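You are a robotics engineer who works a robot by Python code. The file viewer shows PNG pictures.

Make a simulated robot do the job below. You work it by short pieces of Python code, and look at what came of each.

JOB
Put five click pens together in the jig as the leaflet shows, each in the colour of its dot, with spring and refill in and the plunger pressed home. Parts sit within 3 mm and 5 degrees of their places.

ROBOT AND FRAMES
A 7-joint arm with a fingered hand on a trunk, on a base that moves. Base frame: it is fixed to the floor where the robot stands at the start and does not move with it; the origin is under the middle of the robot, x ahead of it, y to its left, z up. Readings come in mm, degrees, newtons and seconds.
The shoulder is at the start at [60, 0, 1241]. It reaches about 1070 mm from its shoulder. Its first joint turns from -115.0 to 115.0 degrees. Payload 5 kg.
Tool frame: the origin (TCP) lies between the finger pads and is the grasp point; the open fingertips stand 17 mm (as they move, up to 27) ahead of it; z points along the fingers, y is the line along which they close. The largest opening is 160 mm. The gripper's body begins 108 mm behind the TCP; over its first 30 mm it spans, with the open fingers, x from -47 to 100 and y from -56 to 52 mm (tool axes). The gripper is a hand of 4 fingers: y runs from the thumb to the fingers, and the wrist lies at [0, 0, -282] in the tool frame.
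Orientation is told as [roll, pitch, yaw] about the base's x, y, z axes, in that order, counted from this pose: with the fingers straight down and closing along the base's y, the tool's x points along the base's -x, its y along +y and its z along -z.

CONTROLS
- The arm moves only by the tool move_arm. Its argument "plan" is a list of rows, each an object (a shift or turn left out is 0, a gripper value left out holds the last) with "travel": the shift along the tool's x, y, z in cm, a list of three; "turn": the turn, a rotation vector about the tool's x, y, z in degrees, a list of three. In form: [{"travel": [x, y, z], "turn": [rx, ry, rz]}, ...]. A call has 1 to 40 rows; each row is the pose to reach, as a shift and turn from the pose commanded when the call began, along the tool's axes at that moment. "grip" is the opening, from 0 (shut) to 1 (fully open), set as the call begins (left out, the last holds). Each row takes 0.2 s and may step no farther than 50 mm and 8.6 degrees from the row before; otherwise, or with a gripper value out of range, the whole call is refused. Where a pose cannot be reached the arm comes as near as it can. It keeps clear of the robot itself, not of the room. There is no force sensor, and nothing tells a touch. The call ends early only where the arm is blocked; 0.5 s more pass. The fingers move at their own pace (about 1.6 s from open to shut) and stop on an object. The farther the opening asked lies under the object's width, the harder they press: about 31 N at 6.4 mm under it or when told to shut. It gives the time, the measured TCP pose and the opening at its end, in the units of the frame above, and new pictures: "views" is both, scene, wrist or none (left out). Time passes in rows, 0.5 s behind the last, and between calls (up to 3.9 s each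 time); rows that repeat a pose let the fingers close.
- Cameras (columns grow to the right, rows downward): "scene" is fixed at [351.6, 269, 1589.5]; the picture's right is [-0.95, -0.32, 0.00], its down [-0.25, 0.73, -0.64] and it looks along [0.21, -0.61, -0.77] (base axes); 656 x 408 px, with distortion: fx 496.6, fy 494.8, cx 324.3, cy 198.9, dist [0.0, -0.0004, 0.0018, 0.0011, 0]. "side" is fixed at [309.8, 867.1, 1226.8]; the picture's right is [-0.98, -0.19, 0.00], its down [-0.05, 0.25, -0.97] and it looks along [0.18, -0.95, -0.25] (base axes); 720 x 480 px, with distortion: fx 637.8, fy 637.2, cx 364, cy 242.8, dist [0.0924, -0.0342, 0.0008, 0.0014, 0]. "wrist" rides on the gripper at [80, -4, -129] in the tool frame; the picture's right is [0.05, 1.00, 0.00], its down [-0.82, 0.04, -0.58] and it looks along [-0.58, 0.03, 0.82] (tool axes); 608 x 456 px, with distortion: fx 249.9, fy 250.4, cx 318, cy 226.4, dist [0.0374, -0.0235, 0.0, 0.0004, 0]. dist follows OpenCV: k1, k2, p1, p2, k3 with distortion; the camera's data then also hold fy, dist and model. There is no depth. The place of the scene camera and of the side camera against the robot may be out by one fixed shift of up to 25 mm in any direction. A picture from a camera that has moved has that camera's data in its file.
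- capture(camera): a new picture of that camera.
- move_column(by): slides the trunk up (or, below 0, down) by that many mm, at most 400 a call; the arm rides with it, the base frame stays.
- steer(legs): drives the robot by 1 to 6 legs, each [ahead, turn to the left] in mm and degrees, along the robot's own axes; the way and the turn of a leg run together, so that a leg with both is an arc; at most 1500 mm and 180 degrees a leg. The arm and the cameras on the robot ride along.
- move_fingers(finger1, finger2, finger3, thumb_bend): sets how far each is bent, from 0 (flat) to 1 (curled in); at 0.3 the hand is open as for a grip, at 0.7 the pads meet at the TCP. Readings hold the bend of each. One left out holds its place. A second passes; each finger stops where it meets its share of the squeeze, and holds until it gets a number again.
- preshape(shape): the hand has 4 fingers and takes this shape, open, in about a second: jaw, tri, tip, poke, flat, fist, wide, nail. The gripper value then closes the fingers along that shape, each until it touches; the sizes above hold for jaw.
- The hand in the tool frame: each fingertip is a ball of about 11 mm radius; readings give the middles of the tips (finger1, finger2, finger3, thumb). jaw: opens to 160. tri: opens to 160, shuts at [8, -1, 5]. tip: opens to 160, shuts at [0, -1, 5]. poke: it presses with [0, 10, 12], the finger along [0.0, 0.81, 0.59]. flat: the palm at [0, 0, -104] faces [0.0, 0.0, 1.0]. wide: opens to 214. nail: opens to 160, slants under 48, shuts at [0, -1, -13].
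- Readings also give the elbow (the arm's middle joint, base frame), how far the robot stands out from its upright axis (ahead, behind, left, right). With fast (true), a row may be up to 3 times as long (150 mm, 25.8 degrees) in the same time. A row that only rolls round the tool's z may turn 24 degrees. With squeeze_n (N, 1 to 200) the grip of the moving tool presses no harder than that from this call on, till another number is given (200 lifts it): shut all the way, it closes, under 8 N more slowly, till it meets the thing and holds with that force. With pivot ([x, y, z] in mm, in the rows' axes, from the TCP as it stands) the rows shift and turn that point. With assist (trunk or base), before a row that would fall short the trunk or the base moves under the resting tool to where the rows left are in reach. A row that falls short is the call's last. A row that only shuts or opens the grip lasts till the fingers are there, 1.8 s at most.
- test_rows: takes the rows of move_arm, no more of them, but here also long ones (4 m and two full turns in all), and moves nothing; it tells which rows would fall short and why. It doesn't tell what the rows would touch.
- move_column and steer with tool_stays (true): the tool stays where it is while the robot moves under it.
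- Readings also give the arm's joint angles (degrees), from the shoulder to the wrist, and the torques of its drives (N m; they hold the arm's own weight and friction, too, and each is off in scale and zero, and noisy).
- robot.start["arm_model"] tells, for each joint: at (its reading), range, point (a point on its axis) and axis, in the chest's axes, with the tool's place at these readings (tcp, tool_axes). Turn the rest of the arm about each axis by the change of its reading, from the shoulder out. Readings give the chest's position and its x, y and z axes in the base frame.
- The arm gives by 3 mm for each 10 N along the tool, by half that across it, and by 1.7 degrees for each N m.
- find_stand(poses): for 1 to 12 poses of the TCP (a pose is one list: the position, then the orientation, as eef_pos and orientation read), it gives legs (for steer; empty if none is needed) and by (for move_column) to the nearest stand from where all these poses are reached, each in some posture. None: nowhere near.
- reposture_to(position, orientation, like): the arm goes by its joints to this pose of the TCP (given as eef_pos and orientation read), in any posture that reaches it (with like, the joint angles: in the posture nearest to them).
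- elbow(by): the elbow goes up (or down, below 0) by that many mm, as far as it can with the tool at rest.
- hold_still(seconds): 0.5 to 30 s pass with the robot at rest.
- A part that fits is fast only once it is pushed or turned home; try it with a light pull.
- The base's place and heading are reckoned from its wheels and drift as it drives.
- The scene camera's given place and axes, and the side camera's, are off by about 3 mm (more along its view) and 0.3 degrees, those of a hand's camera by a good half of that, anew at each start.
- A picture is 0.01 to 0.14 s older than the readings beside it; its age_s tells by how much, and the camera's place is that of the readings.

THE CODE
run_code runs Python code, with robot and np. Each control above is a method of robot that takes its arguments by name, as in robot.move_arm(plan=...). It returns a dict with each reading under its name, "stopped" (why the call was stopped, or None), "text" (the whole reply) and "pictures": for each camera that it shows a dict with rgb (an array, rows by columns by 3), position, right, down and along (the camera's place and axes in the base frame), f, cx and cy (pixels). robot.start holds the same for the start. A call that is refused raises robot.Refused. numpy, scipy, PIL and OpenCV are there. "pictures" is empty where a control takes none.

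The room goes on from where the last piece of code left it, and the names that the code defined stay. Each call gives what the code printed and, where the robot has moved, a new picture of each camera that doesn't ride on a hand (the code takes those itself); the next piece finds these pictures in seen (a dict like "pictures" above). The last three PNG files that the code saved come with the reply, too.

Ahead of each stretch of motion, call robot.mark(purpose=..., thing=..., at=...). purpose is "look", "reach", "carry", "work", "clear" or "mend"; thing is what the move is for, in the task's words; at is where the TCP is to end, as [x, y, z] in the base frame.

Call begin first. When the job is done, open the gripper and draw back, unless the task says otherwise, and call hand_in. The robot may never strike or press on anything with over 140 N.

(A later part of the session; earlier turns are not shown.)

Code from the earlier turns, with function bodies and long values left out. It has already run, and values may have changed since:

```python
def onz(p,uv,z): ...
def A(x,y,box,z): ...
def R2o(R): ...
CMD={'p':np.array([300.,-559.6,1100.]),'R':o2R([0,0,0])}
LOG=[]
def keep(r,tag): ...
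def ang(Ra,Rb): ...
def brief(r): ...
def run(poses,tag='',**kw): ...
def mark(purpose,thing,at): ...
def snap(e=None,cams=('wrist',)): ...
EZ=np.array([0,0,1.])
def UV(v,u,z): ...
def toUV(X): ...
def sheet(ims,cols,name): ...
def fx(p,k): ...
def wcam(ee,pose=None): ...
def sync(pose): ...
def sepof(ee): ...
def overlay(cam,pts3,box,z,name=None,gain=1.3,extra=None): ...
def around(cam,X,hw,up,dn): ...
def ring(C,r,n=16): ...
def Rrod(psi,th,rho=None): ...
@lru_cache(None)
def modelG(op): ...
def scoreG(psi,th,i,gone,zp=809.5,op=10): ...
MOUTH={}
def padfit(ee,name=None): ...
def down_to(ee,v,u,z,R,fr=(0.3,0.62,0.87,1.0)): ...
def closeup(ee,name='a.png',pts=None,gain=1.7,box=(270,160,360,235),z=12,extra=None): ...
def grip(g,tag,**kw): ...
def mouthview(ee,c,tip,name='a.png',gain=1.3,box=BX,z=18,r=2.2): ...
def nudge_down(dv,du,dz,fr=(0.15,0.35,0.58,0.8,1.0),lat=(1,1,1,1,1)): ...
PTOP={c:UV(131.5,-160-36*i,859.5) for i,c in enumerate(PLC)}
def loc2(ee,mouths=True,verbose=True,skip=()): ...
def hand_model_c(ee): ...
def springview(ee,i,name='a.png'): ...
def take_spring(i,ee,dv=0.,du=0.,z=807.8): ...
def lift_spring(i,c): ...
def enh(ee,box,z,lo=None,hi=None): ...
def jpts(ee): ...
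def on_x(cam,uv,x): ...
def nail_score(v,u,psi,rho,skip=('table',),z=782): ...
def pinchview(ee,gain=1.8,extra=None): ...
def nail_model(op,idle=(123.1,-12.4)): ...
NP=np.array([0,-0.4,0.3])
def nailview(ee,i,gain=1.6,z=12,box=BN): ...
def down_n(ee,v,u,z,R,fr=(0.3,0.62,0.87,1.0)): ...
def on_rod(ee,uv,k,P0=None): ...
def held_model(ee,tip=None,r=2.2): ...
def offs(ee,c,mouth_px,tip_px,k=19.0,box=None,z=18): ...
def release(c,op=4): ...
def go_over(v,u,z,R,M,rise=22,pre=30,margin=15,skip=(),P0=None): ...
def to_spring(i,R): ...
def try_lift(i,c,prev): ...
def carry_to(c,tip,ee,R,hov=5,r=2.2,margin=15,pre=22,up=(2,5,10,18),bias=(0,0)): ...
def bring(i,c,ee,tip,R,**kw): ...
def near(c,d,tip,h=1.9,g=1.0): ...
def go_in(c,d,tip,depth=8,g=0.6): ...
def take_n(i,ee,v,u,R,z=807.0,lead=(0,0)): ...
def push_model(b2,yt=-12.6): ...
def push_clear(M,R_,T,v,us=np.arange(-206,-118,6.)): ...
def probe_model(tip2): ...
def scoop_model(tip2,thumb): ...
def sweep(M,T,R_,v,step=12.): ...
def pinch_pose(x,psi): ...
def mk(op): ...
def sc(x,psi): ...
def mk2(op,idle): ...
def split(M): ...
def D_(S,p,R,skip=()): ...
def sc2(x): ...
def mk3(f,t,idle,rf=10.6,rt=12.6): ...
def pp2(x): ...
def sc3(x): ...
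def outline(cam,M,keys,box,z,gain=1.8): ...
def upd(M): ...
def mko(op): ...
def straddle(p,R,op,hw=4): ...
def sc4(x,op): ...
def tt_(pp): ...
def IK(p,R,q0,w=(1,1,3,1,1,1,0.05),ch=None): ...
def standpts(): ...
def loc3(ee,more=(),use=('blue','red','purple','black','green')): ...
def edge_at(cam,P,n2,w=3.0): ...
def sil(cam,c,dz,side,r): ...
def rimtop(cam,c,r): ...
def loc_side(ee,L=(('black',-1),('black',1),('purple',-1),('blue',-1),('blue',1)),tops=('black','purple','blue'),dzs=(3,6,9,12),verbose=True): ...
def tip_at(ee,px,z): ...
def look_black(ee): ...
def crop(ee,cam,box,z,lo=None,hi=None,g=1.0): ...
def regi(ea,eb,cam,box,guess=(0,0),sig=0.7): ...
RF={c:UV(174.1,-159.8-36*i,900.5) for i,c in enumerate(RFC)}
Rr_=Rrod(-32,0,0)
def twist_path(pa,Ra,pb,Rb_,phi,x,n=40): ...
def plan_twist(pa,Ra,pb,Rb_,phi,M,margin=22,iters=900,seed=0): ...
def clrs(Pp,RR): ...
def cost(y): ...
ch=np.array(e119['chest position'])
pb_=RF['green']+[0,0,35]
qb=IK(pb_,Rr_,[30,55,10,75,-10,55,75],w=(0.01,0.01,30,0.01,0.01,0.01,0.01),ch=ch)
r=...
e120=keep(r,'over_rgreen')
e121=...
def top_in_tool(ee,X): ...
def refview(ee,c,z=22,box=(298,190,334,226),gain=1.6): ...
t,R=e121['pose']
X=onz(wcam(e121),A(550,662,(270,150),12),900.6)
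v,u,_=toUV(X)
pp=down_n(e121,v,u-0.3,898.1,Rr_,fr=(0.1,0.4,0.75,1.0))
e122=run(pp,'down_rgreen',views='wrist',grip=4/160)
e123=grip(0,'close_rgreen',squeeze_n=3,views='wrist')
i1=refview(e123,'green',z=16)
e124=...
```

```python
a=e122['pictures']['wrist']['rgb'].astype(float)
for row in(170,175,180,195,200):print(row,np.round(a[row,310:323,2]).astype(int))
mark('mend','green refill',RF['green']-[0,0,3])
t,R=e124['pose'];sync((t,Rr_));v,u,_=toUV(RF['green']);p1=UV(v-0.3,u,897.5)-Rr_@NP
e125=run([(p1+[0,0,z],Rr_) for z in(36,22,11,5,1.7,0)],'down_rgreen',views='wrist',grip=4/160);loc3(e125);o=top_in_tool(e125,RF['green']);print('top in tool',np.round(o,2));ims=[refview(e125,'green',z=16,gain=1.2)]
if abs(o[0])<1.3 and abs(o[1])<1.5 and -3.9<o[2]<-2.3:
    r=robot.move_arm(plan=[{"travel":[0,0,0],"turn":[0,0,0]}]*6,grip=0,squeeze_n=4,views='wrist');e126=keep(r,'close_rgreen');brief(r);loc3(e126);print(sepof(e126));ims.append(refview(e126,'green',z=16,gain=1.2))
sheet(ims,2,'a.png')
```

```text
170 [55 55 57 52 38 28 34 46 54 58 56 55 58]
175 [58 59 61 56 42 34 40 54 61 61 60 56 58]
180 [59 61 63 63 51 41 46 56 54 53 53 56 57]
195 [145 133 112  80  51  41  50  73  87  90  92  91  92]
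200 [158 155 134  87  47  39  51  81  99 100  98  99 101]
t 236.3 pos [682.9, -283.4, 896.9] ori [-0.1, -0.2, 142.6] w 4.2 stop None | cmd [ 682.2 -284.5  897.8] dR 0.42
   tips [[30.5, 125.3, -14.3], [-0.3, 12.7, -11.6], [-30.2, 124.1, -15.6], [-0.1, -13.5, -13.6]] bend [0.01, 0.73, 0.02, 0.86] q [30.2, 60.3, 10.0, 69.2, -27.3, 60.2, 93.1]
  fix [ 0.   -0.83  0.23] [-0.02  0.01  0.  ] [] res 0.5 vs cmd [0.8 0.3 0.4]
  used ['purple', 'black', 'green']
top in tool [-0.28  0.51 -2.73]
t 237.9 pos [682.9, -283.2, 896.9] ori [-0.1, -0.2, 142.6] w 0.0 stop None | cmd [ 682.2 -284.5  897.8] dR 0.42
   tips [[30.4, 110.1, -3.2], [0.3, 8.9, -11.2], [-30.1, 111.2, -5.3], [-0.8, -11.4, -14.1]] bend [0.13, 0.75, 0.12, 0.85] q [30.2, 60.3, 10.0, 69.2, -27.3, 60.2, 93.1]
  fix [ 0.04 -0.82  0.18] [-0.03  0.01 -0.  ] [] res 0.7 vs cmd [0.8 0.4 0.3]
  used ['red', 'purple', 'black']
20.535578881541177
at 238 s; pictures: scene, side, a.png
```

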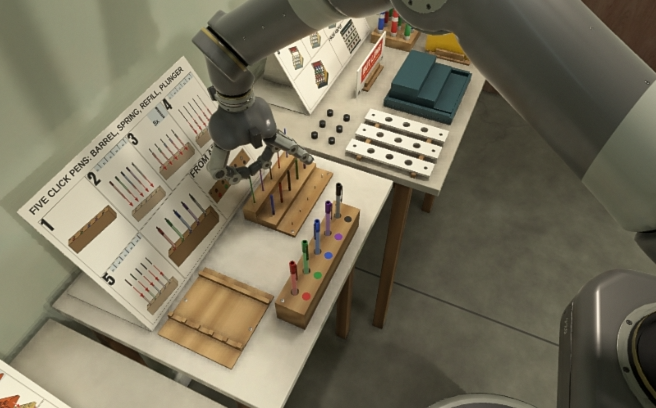

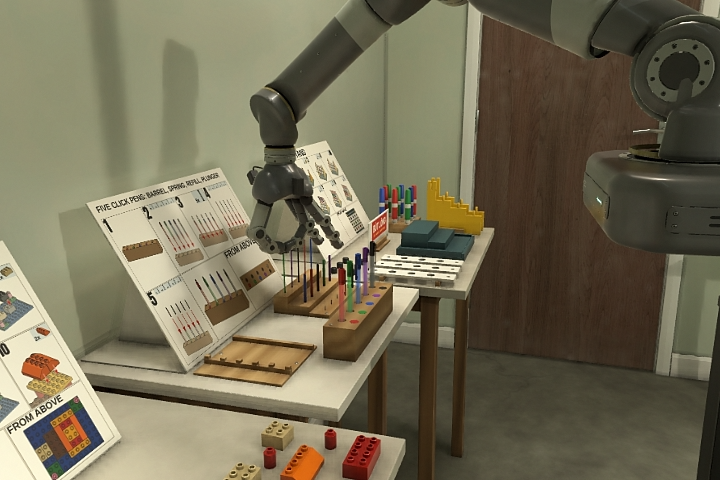

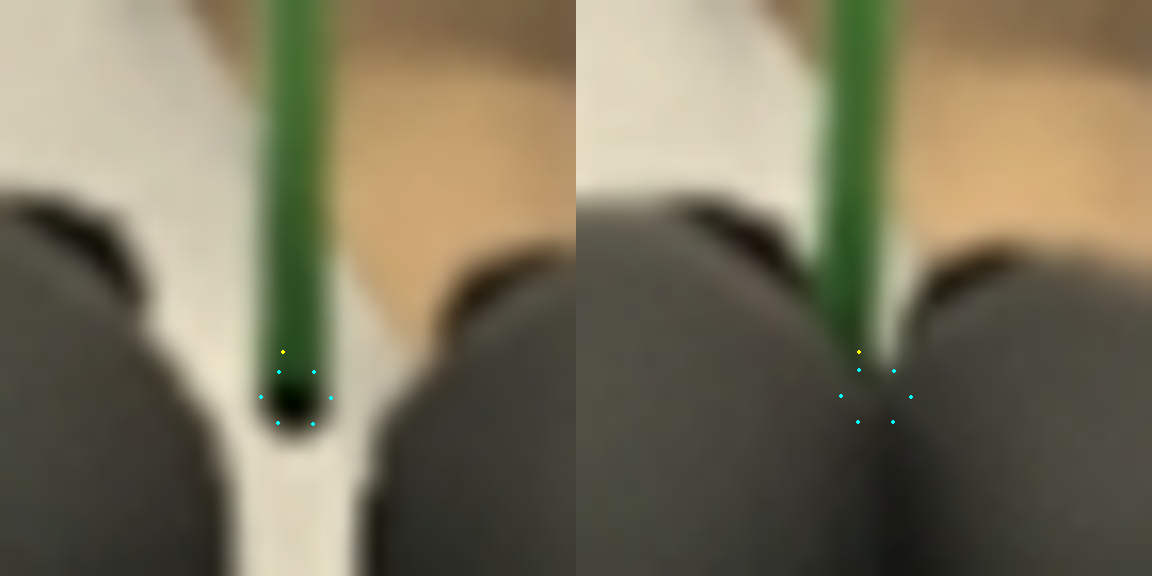

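```python
mark('carry','green refill',MOUTH['green']+[0,0,6])
e127=run([(CMD['p']+[0,0,z],CMD['R']) for z in(3,9,17,27,37,43)],'lift_rgreen',views='wrist');loc3(e127);snap(e127,('scene','side'));print(sepof(e127))
sheet([refview(e126,'green',z=16,gain=1.2),refview(e127,'green',z=16,gain=1.2)],2,'b.png')
cD=fx(e127['pictures']['side'],'D');cS=fx(e127['pictures']['scene'],'S');P=RF['green']
sheet([overlay(wcam(e127),None,(295,125,340,225),10,None,gain=1.4)]+[overlay(c_,None,around(c_,P,22,40,60),10,None,gain=1.5) for c_ in(cD,cS)],3,'a.png')
```

```text
t 239.5 pos [682.1, -283.2, 940.7] ori [-0.1, -0.1, 142.5] w 0.0 stop None | cmd [ 682.2 -284.5  940.8] dR 0.29
   tips [[30.4, 110.1, -3.2], [0.3, 8.9, -11.2], [-30.5, 105.4, -0.6], [-0.8, -11.4, -14.1]] bend [0.13, 0.75, 0.18, 0.85] q [30.9, 56.4, 11.2, 70.1, -28.8, 63.9, 92.1]
  fix [-0.5  -1.03  0.39] [-0.01  0.02  0.02] [] res 0.8 vs cmd [ 0.  -0.   0.3]
  used ['blue', 'red', 'purple', 'black', 'green']
20.535578881541177
at 239 s; pictures: scene, side, b.png, a.png
```

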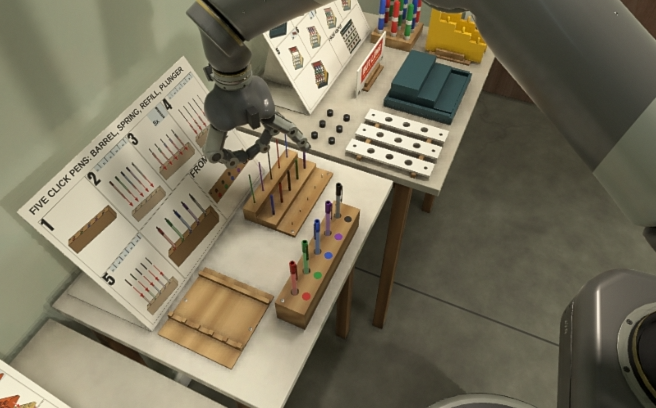

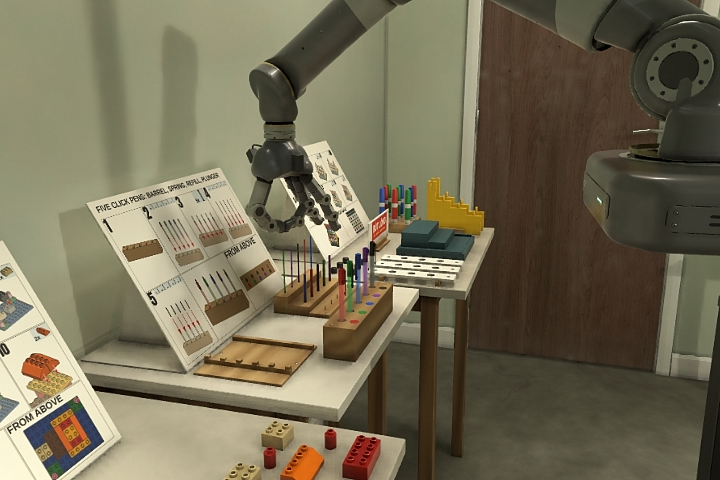

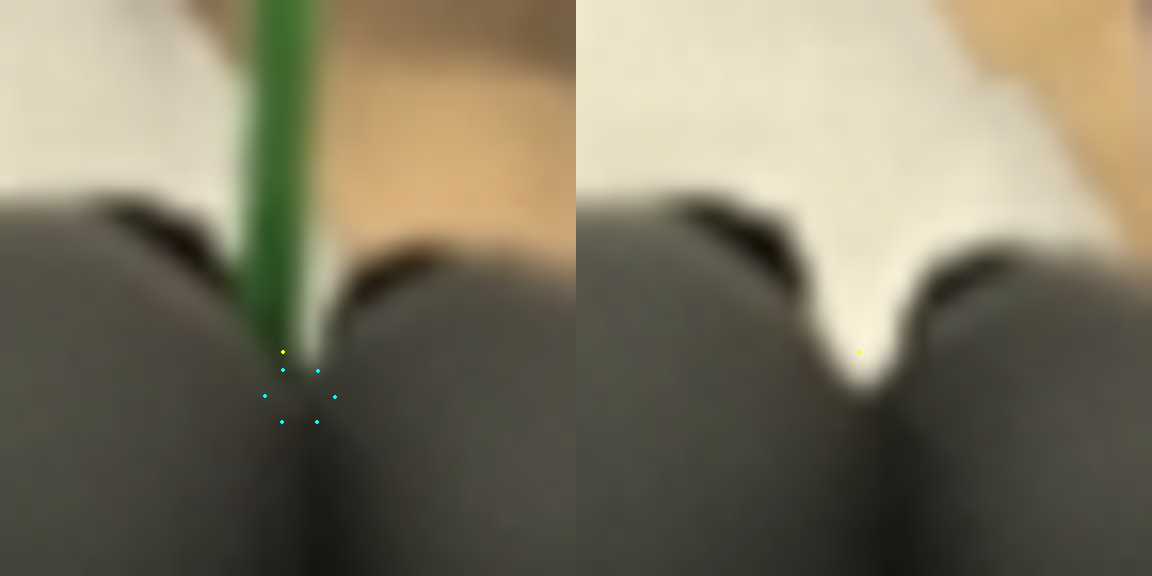

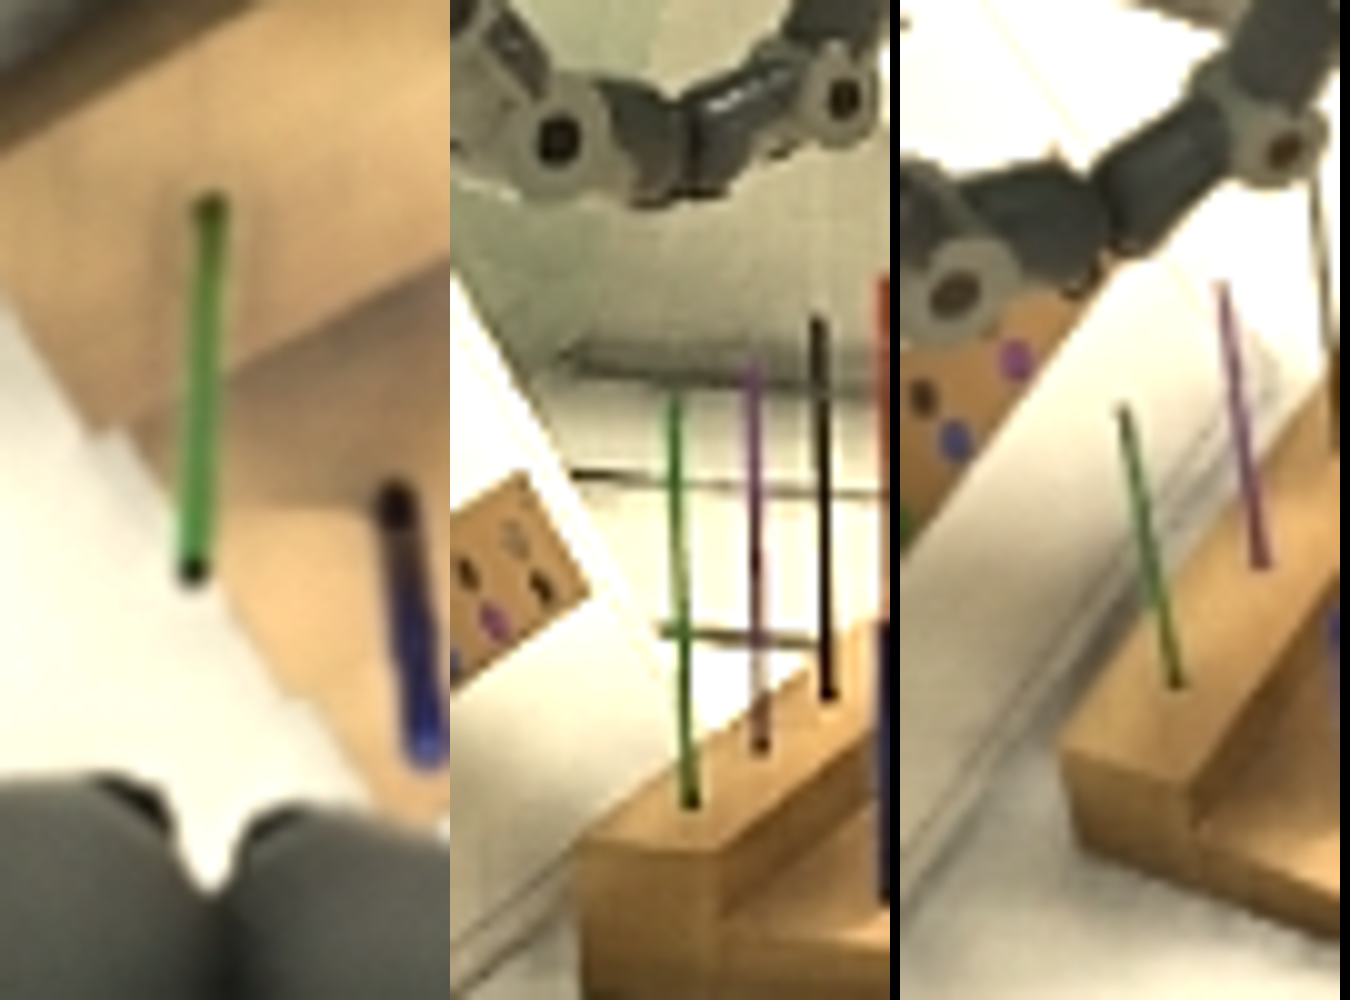

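```python
X=onz(wcam(e127),A(192,571,(295,125),10),900.6);print(np.round(toUV(X),2));RF['green']=X
mark('mend','green refill',X-[0,0,3]);Rr_=Rrod(-38,0,0)
t,R=e127['pose'];R0_=CMD['R'];sync((t,R0_));v,u,_=toUV(X);p1=UV(v-0.3,u-0.2,897.7)-Rr_@NP
e128=run([(p1+[0,0,z],Rrod(ps_,0,0)) for z,ps_ in((36,-34),(22,-37),(11,-38),(5,-38),(1.7,-38),(0,-38))],'down_rgreen',views='wrist',grip=4/160);loc3(e128);o=top_in_tool(e128,X);print('top in tool',np.round(o,2));ims=[refview(e128,'green',z=16,gain=1.2)]
if abs(o[0])<1.3 and abs(o[1])<1.5 and -3.5<o[2]<-2.0:
    r=robot.move_arm(plan=[{"travel":[0,0,0],"turn":[0,0,0]}]*5,grip=0,squeeze_n=9,views='wrist');e129=keep(r,'close_rgreen');brief(r);loc3(e129);print(sepof(e129));ims.append(refview(e129,'green',z=16,gain=1.2))
sheet(ims,2,'a.png')
```

```text
[ 175.26 -159.16  900.6 ]
t 241.0 pos [684.3, -283.4, 897.4] ori [0.0, 0.1, 136.5] w 4.2 stop None | cmd [ 683.2 -283.8  898. ] dR 0.27
   tips [[30.2, 123.9, -15.0], [0.0, 11.4, -12.2], [-29.7, 124.1, -15.2], [0.0, -13.8, -14.1]] bend [0.01, 0.73, 0.02, 0.86] q [29.8, 60.2, 9.3, 69.5, -26.4, 59.6, 98.9]
  fix [-0.34 -0.31  0.11] [-0.01  0.01 -0.01] [] res 0.7 vs cmd [ 0.6  0.3 -0.1]
  used ['red', 'purple', 'black', 'green']
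top in tool [-0.14  0.27 -3.02]
t 242.5 pos [684.2, -283.3, 897.6] ori [-0.1, 0.1, 136.5] w 0.3 stop None | cmd [ 683.2 -283.8  898. ] dR 0.29
   tips [[28.8, 104.0, 0.3], [0.0, 8.4, -12.5], [-29.3, 104.2, -0.1], [-0.5, -10.9, -14.3]] bend [0.19, 0.75, 0.19, 0.85] q [29.8, 60.2, 9.3, 69.5, -26.4, 59.6, 98.9]
  fix [-0.34 -0.46  0.09] [-0.01  0.01 -0.  ] [] res 0.6 vs cmd [0.5 0.3 0.1]
  used ['red', 'purple', 'black', 'green']
19.39020371218415
at 242 s; pictures: scene, side, a.png
```

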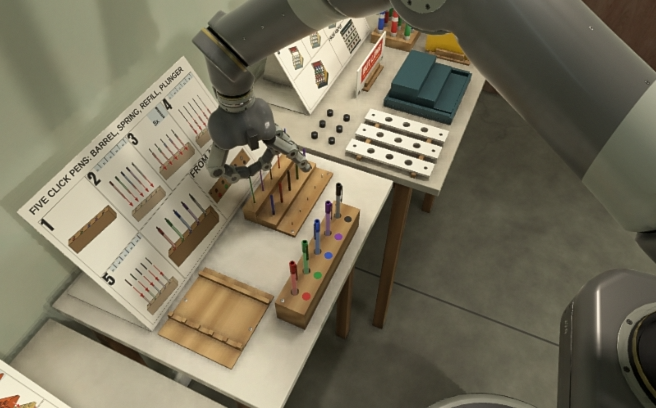

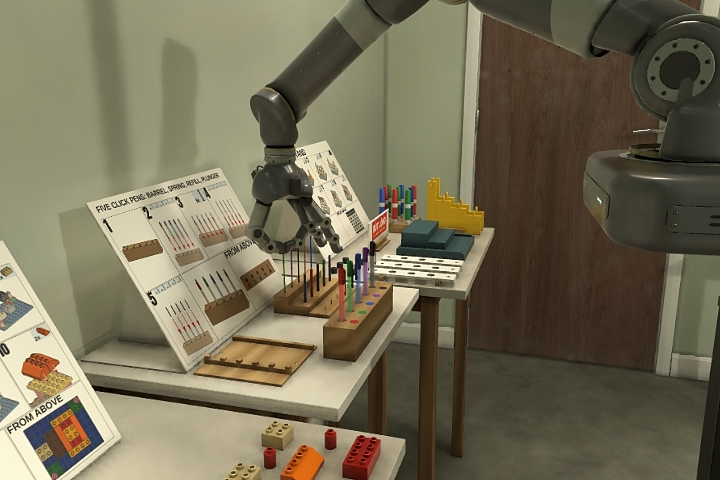

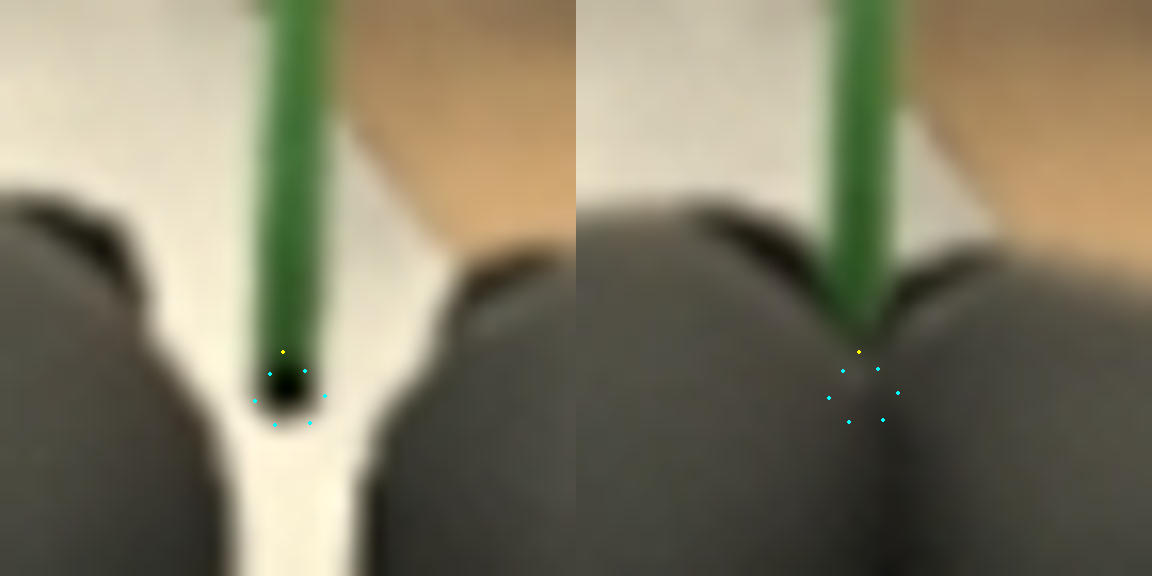

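```python
mark('carry','green refill',MOUTH['green']+[0,0,6])
e130=run([(CMD['p']+[0,0,z],CMD['R']) for z in(3,9,17,27,37,43)],'lift_rgreen',views='wrist');loc3(e130);snap(e130,('scene','side'));print(sepof(e130))
sheet([refview(e129,'green',z=16,gain=1.2),refview(e130,'green',z=16,gain=1.2)],2,'b.png')
cD=fx(e130['pictures']['side'],'D');cS=fx(e130['pictures']['scene'],'S');P=RF['green']
sheet([overlay(wcam(e130),None,(295,125,340,225),10,None,gain=1.4)]+[overlay(c_,None,around(c_,P,22,40,60),10,None,gain=1.5) for c_ in(cD,cS)],3,'a.png')
```

```text
t 244.2 pos [681.3, -283.9, 940.8] ori [-0.1, 0.1, 136.4] w 0.3 stop None | cmd [ 683.2 -283.8  941. ] dR 0.21
   tips [[30.2, 95.0, 3.7], [0.0, 8.4, -12.5], [-29.8, 95.1, 4.3], [0.5, -9.7, -13.6]] bend [0.27, 0.75, 0.26, 0.85] q [30.5, 56.3, 10.5, 70.1, -28.0, 63.6, 97.8]
  fix [ 0.47 -0.92 -0.01] [-0.01 -0.01  0.03] [] res 0.6 vs cmd [-0.5 -0.4 -0.4]
  used ['blue', 'red', 'purple', 'black', 'green']
18.140286657051483
at 244 s; pictures: scene, side, b.png, a.png
```

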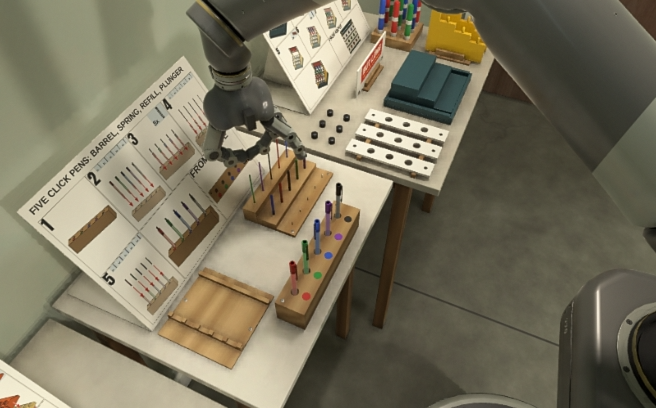

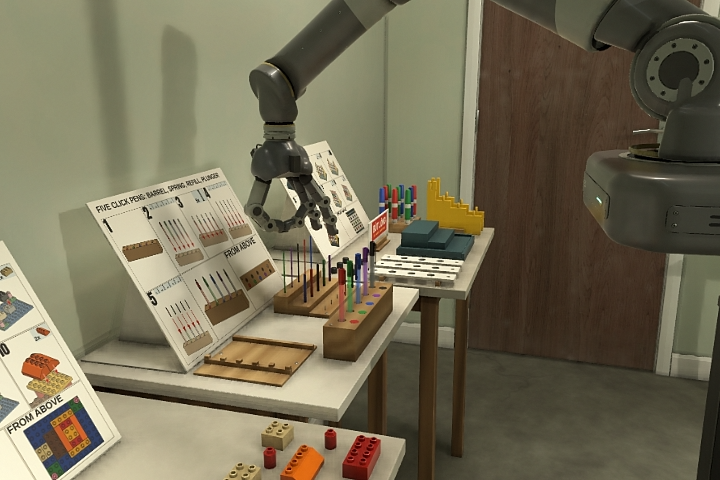

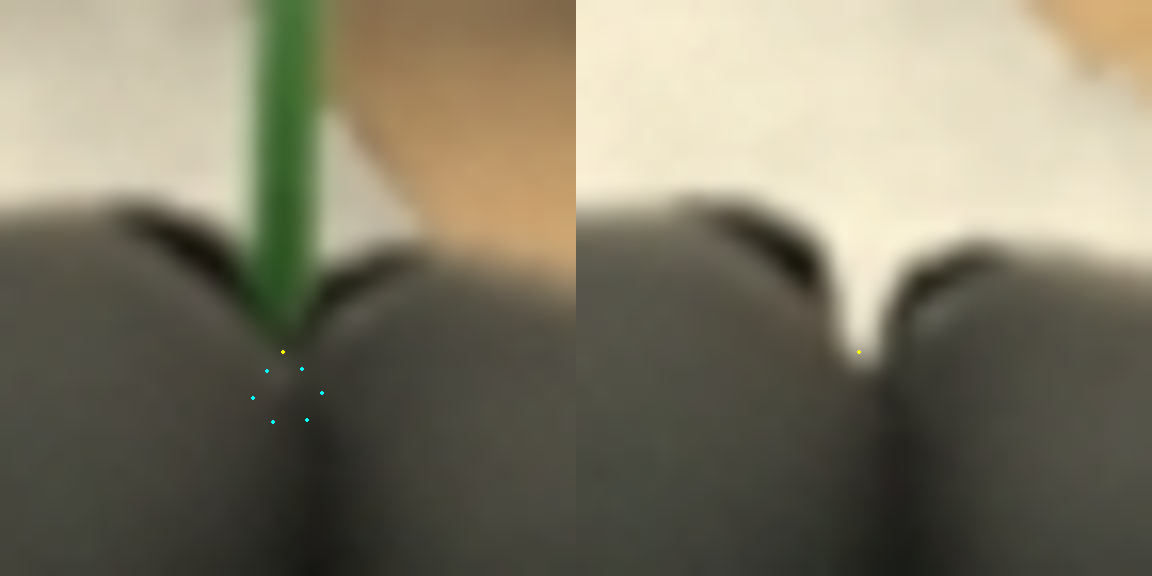

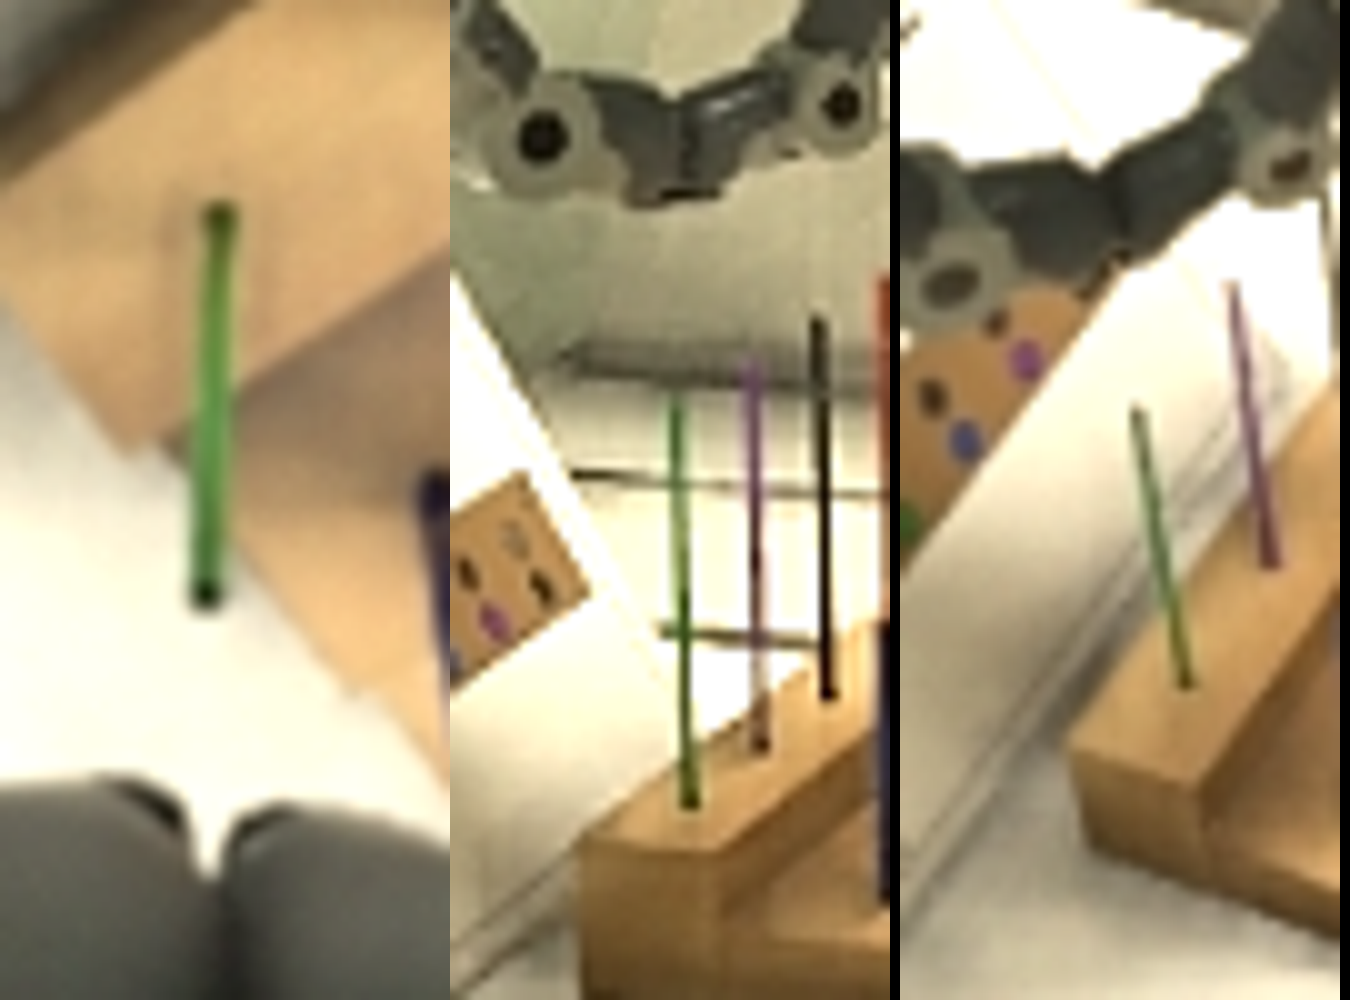

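```python
mark('mend','green refill',RF['green']-[0,0,4])
r=robot.move_arm(plan=[{"travel":[0,0,0],"turn":[0,0,0]}]*3,grip=0,squeeze_n=18,views='wrist');e131=keep(r,'test_squeeze');brief(r);loc3(e131);print(sepof(e131))
sheet([crop(e,'wrist',(298,190,334,226),16,10,200,0.7) for e in(e127,e130,e131)],3,'a.png')
for e in LOG[:30]:print(e['tag'].ljust(12),e['time'],e['shape'],e['gripper_width'],e['fingertips'])
```

```text
t 244.8 pos [681.3, -284.3, 940.8] ori [0.0, 0.1, 136.5] w 0.3 stop None | cmd [ 683.2 -283.8  941. ] dR 0.27
   tips [[30.2, 95.0, 3.7], [0.0, 8.4, -12.5], [-29.8, 95.1, 4.3], [-0.1, -9.7, -15.2]] bend [0.27, 0.75, 0.27, 0.85] q [30.5, 56.3, 10.5, 70.1, -28.0, 63.7, 97.8]
  fix [ 0.55 -0.7   0.09] [-0.01 -0.01  0.03] [] res 1.1 vs cmd [-0.4 -0.7 -0.3]
  used ['blue', 'red', 'purple', 'black', 'green']
18.300546439929057
hover_blue   4.6 nail 23.9 [[29.8, 123.2, -12.1], [0.1, 21.6, -12.6], [-30.5, 123.1, -12.8], [-0.4, -24.8, -14.4]]
pinch        5.9 fingers 72.7 [[30.7, 69.1, 14.1], [0.4, 11.6, -1.1], [-30.2, 69.2, 14.0], [-0.3, -11.3, -2.9]]
curl         8.4 fingers 21.3 [[30.2, -20.6, -16.3], [0.8, 20.9, 5.4], [-29.2, -20.2, -16.3], [0.2, -19.2, 4.4]]
pre_blue     9.9 fingers 31.6 [[30.6, -26.2, -31.3], [0.8, 20.9, 5.4], [-29.8, -25.8, -30.7], [0.2, -19.2, 4.4]]
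pre_blue2    11.2 fingers 39.2 [[29.7, -25.4, -43.6], [0.8, 20.9, 5.4], [-29.6, -26.0, -43.2], [0.2, -17.0, 1.3]]
refix        12.5 fingers 25.4 [[30.0, -19.9, -28.8], [0.8, 20.9, 5.4], [-29.8, -20.2, -29.5], [-0.6, -10.4, -4.7]]
settle       13.1 fingers 25.1 [[30.3, -19.4, -23.8], [0.8, 20.9, 5.4], [-30.0, -18.7, -24.4], [-0.1, -12.5, -0.5]]
settle       13.7 fingers 26.8 [[30.3, -19.4, -23.8], [0.8, 20.9, 5.4], [-30.0, -18.7, -24.4], [0.4, -17.2, 3.8]]
settle       14.3 fingers 26.9 [[30.3, -19.4, -23.8], [0.8, 20.9, 5.4], [-30.0, -18.7, -24.4], [0.4, -17.2, 3.8]]
down_blue    15.6 fingers 27.0 [[30.0, -19.5, -24.8], [0.8, 20.9, 5.4], [-30.0, -18.7, -24.4], [0.4, -17.2, 3.8]]
relax        16.5 fingers 26.5 [[29.6, -19.6, -23.9], [0.8, 20.9, 5.4], [-30.0, -18.7, -24.4], [0.4, -17.2, 3.8]]
close_blue   17.9 fingers 27.5 [[29.8, -19.7, -25.1], [0.3, 4.2, 2.3], [-30.0, -18.7, -24.4], [0.4, -17.2, 3.8]]
open         19.2 fingers 28.3 [[29.7, -21.0, -26.3], [-0.9, 22.5, 6.7], [-30.0, -18.7, -24.4], [0.4, -17.2, 3.8]]
lift         20.3 fingers 27.9 [[29.7, -21.0, -26.3], [-0.7, 21.9, 6.4], [-30.0, -18.7, -24.4], [0.4, -17.2, 3.8]]
down         21.5 fingers 27.9 [[29.7, -21.0, -26.3], [-0.7, 21.9, 6.4], [-30.0, -18.7, -24.4], [0.4, -17.2, 3.8]]
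close_blue   22.4 fingers 27.9 [[29.7, -21.0, -26.3], [0.0, 18.5, 7.1], [-30.0, -18.7, -24.4], [0.4, -17.2, 3.8]]
up2          22.9 fingers 27.9 [[29.7, -21.0, -26.3], [-0.1, 13.5, 5.1], [-30.0, -18.7, -24.4], [0.4, -17.2, 3.8]]
lift_blue    24.4 fingers 27.9 [[29.7, -21.0, -26.3], [0.6, 12.4, 4.7], [-30.0, -18.7, -24.4], [0.4, -17.2, 3.8]]
open         25.2 fingers 27.9 [[29.7, -21.0, -26.3], [0.5, 17.7, 6.5], [-30.0, -18.7, -24.4], [0.4, -17.2, 3.8]]
pre          26.5 fingers 27.9 [[29.7, -21.0, -26.3], [0.5, 17.7, 6.5], [-30.0, -18.7, -24.4], [0.4, -17.2, 3.8]]
down         27.8 fingers 27.9 [[29.7, -21.0, -26.3], [0.5, 17.7, 6.5], [-30.0, -18.7, -24.4], [0.4, -17.2, 3.8]]
close_blue   29.0 fingers 27.5 [[29.7, -21.0, -26.3], [0.3, 8.3, 3.7], [-30.0, -18.7, -24.4], [0.1, -18.2, 4.5]]
lift_blue    30.3 fingers 27.5 [[29.7, -21.0, -26.3], [-0.2, 4.8, 1.3], [-30.0, -18.7, -24.4], [0.4, -17.2, 3.8]]
open         31.5 fingers 27.8 [[29.7, -21.0, -26.3], [0.5, 23.2, 5.9], [-30.0, -18.7, -24.4], [0.5, -13.2, 4.2]]
pre          32.4 fingers 27.8 [[29.7, -21.0, -26.3], [0.1, 24.6, 6.0], [-30.0, -18.7, -24.4], [0.5, -13.2, 4.2]]
down         33.7 fingers 27.8 [[29.7, -21.0, -26.3], [0.1, 24.6, 6.0], [-30.0, -18.7, -24.4], [0.5, -13.2, 4.2]]
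down2        34.0 fingers 28.5 [[29.7, -21.0, -26.3], [0.1, 24.6, 6.0], [-30.0, -18.7, -24.4], [0.4, -11.7, 3.0]]
close_blue   35.3 fingers 28.1 [[29.7, -21.0, -26.3], [-0.6, 19.6, 6.3], [-30.0, -18.7, -24.4], [0.2, -12.7, 3.8]]
unload       36.4 fingers 28.3 [[29.7, -21.0, -26.3], [-0.2, 17.7, 8.5], [-30.0, -18.7, -24.4], [0.2, -12.7, 3.8]]
lift_blue    37.7 fingers 28.4 [[29.7, -21.0, -26.3], [-0.2, 17.7, 8.5], [-30.0, -18.7, -24.4], [-0.1, -12.9, 4.2]]
at 245 s; pictures: scene, side, a.png
```

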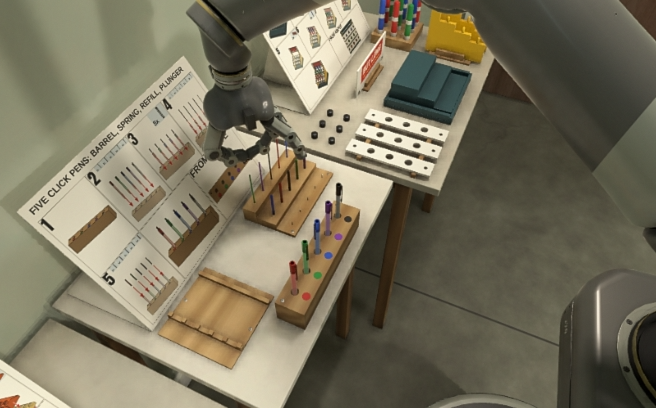

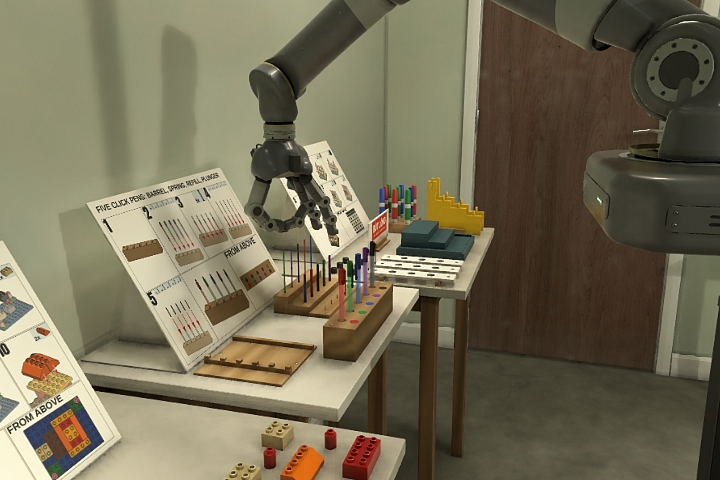

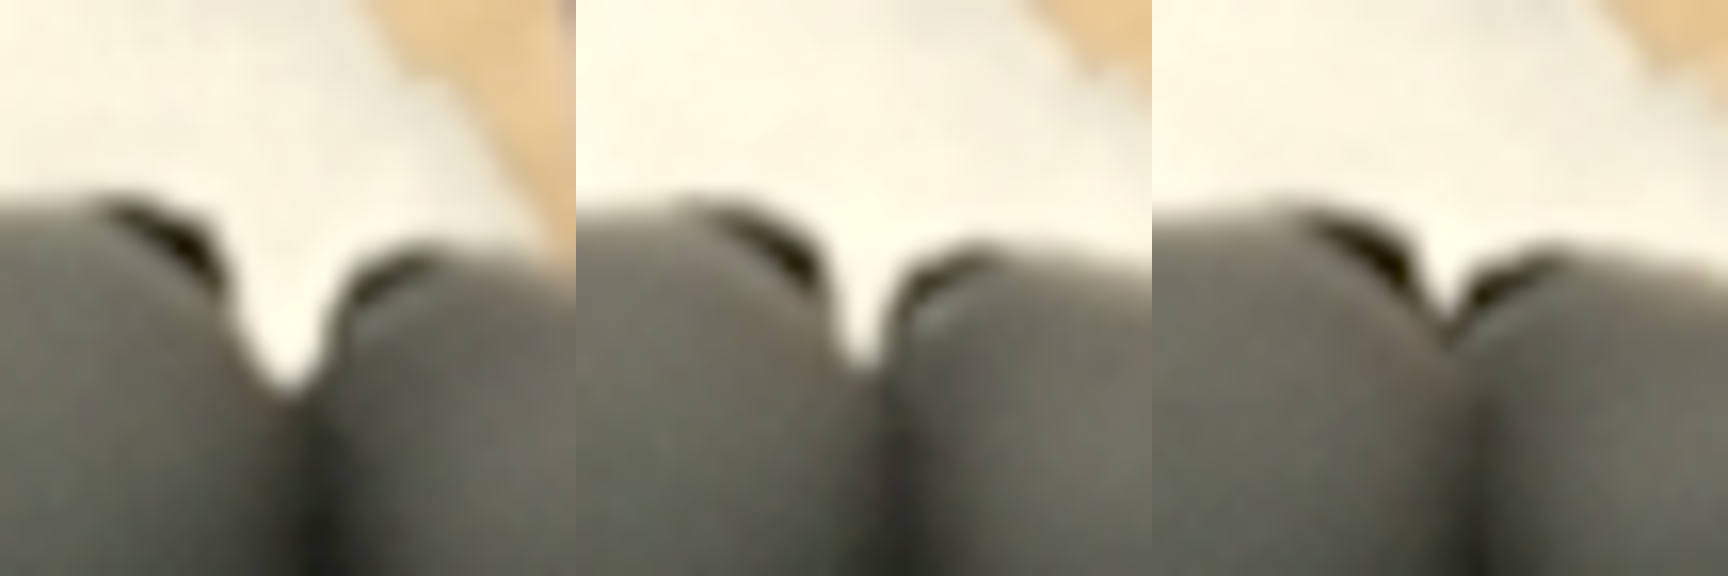

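```python
X=onz(wcam(e130),A(205,593,(295,125),10),900.6);print(np.round(toUV(X),2));RF['green']=X
t,R=e131['pose'];sync((t,Rr_));v,u,_=toUV(X);p1=UV(v-0.6,u-0.3,896.6)-Rr_@NP
e132=run([(p1+[0,0,z],Rr_) for z in(38,24,13,6,2,0)],'down_rgreen',views='wrist',grip=4/160);loc3(e132);o=top_in_tool(e132,X);print('top in tool',np.round(o,2));ims=[refview(e132,'green',z=16,gain=1.2)]
if abs(o[0])<1.4 and abs(o[1])<1.5 and -4.8<o[2]<-3.0:
    r=robot.move_arm(plan=[{"travel":[0,0,0],"turn":[0,0,0]}]*5,grip=0,squeeze_n=18,views='wrist');e133=keep(r,'close_rgreen');brief(r);loc3(e133);print(sepof(e133));ims.append(refview(e133,'green',z=16,gain=1.2))
    mark('carry','green refill',MOUTH['green']+[0,0,6])
    e134=run([(CMD['p']+[0,0,z],CMD['R']) for z in(2,6,10)],'try_rgreen',views='wrist');loc3(e134);print(sepof(e134));ims.append(refview(e134,'green',z=16,gain=1.2))
sheet(ims,3,'a.png')
```

```text
[ 174.17 -158.93  900.6 ]
t 246.3 pos [682.8, -282.3, 896.3] ori [0.0, 0.1, 136.5] w 3.1 stop None | cmd [ 681.8 -283.5  896.9] dR 0.27
   tips [[30.0, 125.7, -15.3], [-0.5, 11.7, -11.6], [-30.2, 124.0, -15.4], [-1.0, -14.4, -14.7]] bend [0.01, 0.74, 0.02, 0.85] q [30.0, 60.2, 9.7, 69.7, -26.9, 59.5, 99.3]
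  fix [-0.3  -0.82  0.24] [-0.01  0.01  0.  ] [] res 1.1 vs cmd [ 0.9  0.2 -0. ]
  used ['purple', 'black', 'green']
top in tool [-0.34  0.1  -4.01]
t 247.8 pos [682.7, -282.2, 896.5] ori [0.0, 0.1, 136.5] w 0.0 stop None | cmd [ 681.8 -283.5  896.9] dR 0.27
   tips [[30.0, 104.6, 0.2], [-0.2, 8.0, -12.2], [-30.2, 104.0, -0.1], [-0.3, -10.8, -13.9]] bend [0.16, 0.75, 0.2, 0.85] q [30.0, 60.1, 9.8, 69.8, -26.9, 59.4, 99.3]
  fix [-0.06 -0.79  0.04] [-0.01  0.    0.01] [] res 0.9 vs cmd [ 1.   0.3 -0. ]
  used ['red', 'purple', 'black', 'green']
18.876970095860194
t 248.8 pos [682.7, -282.0, 906.3] ori [0.0, 0.1, 136.5] w 0.0 stop None | cmd [ 681.8 -283.5  906.9] dR 0.27
   tips [[30.2, 103.3, 2.1], [-0.2, 8.0, -12.2], [-30.1, 97.1, 4.4], [-0.3, -10.8, -13.9]] bend [0.18, 0.75, 0.25, 0.85] q [29.9, 59.3, 9.7, 69.8, -26.8, 60.4, 98.9]
  fix [ 0.09 -0.55 -0.36] [ 0.01 -0.01  0.01] [] res 1.1 vs cmd [ 1.4  0.7 -0.2]
  used ['red', 'purple', 'black', 'green']
18.876970095860194
at 249 s; pictures: scene, side, a.png
```

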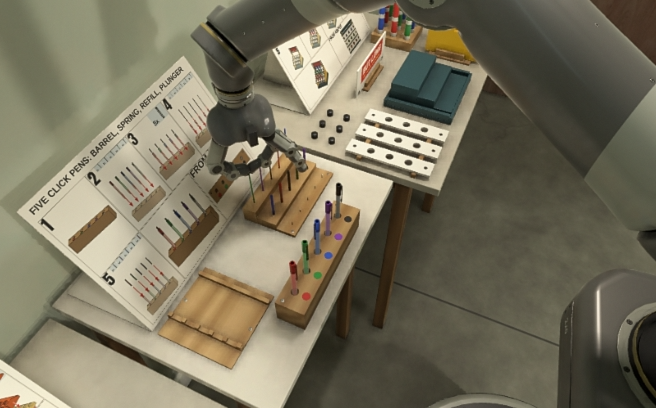

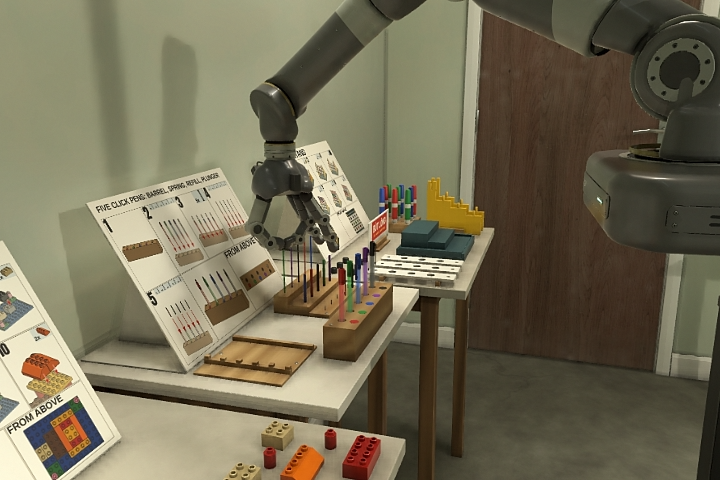

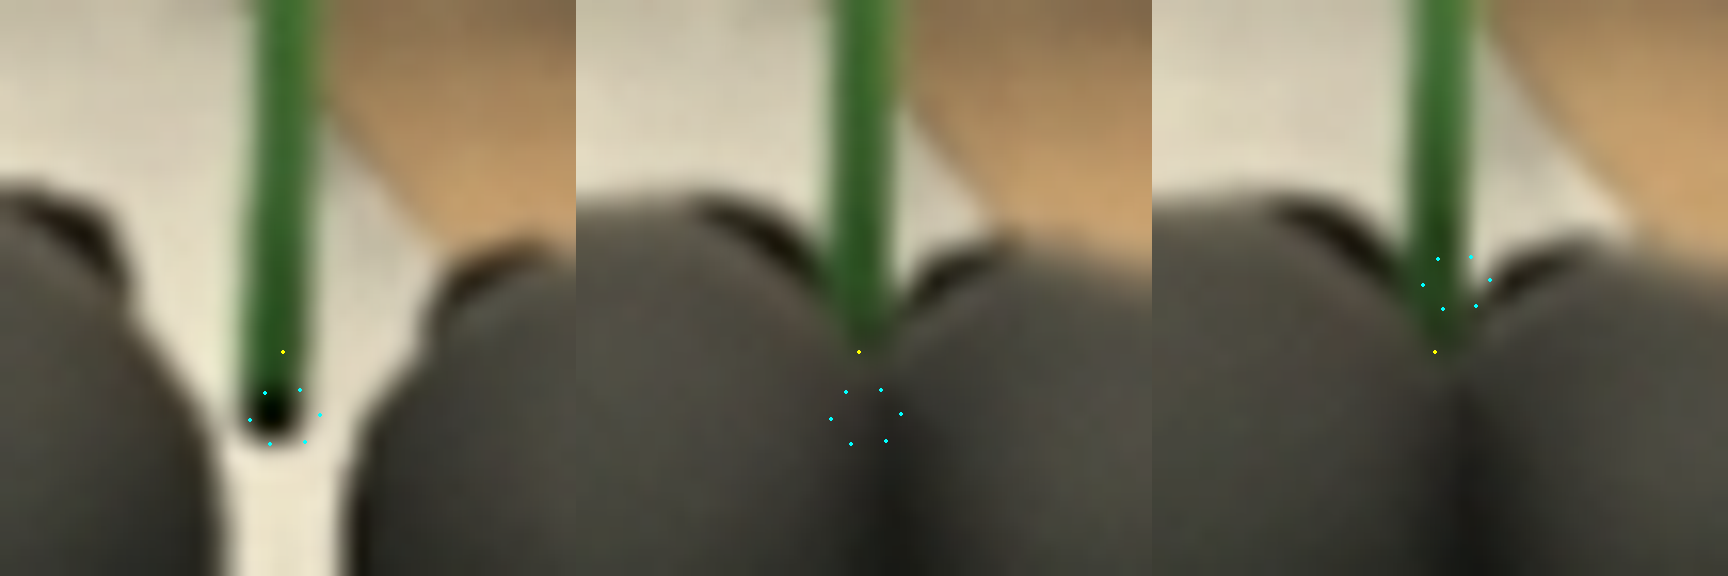

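```python
e135=run([(CMD['p']+[0,0,z],CMD['R']) for z in(5,14,25,36,42)],'lift_rgreen',views='wrist');loc3(e135);snap(e135,('scene','side'));print(sepof(e135))
sheet([refview(e134,'green',z=16,gain=1.2),refview(e135,'green',z=16,gain=1.2)],2,'b.png')
cD=fx(e135['pictures']['side'],'D');cS=fx(e135['pictures']['scene'],'S');P=RF['green'];t,R=e135['pose'];LN=np.array([t+R@NP-EZ*s for s in range(0,121,10)])
sheet([overlay(wcam(e135),LN,(295,125,340,225),10,None,gain=1.4)]+[overlay(c_,LN,around(c_,P,22,45,55),10,None,gain=1.5) for c_ in(cD,cS)],3,'a.png')
```

```text
t 250.1 pos [682.0, -281.8, 949.0] ori [-0.1, 0.2, 136.5] w 0.0 stop None | cmd [ 681.8 -283.5  948.9] dR 0.34
   tips [[30.2, 103.3, 2.1], [-0.2, 8.0, -12.2], [-30.1, 97.1, 4.4], [-0.3, -10.8, -13.9]] bend [0.18, 0.75, 0.25, 0.85] q [29.8, 55.2, 9.4, 70.7, -26.8, 64.0, 97.1]
  fix [-0.45 -0.97  0.37] [-0.03  0.02 -0.  ] [] res 0.5 vs cmd [ 0.2  0.9 -0.1]
  used ['red', 'purple', 'black', 'green']
18.876970095860194
at 250 s; pictures: scene, side, b.png, a.png
```

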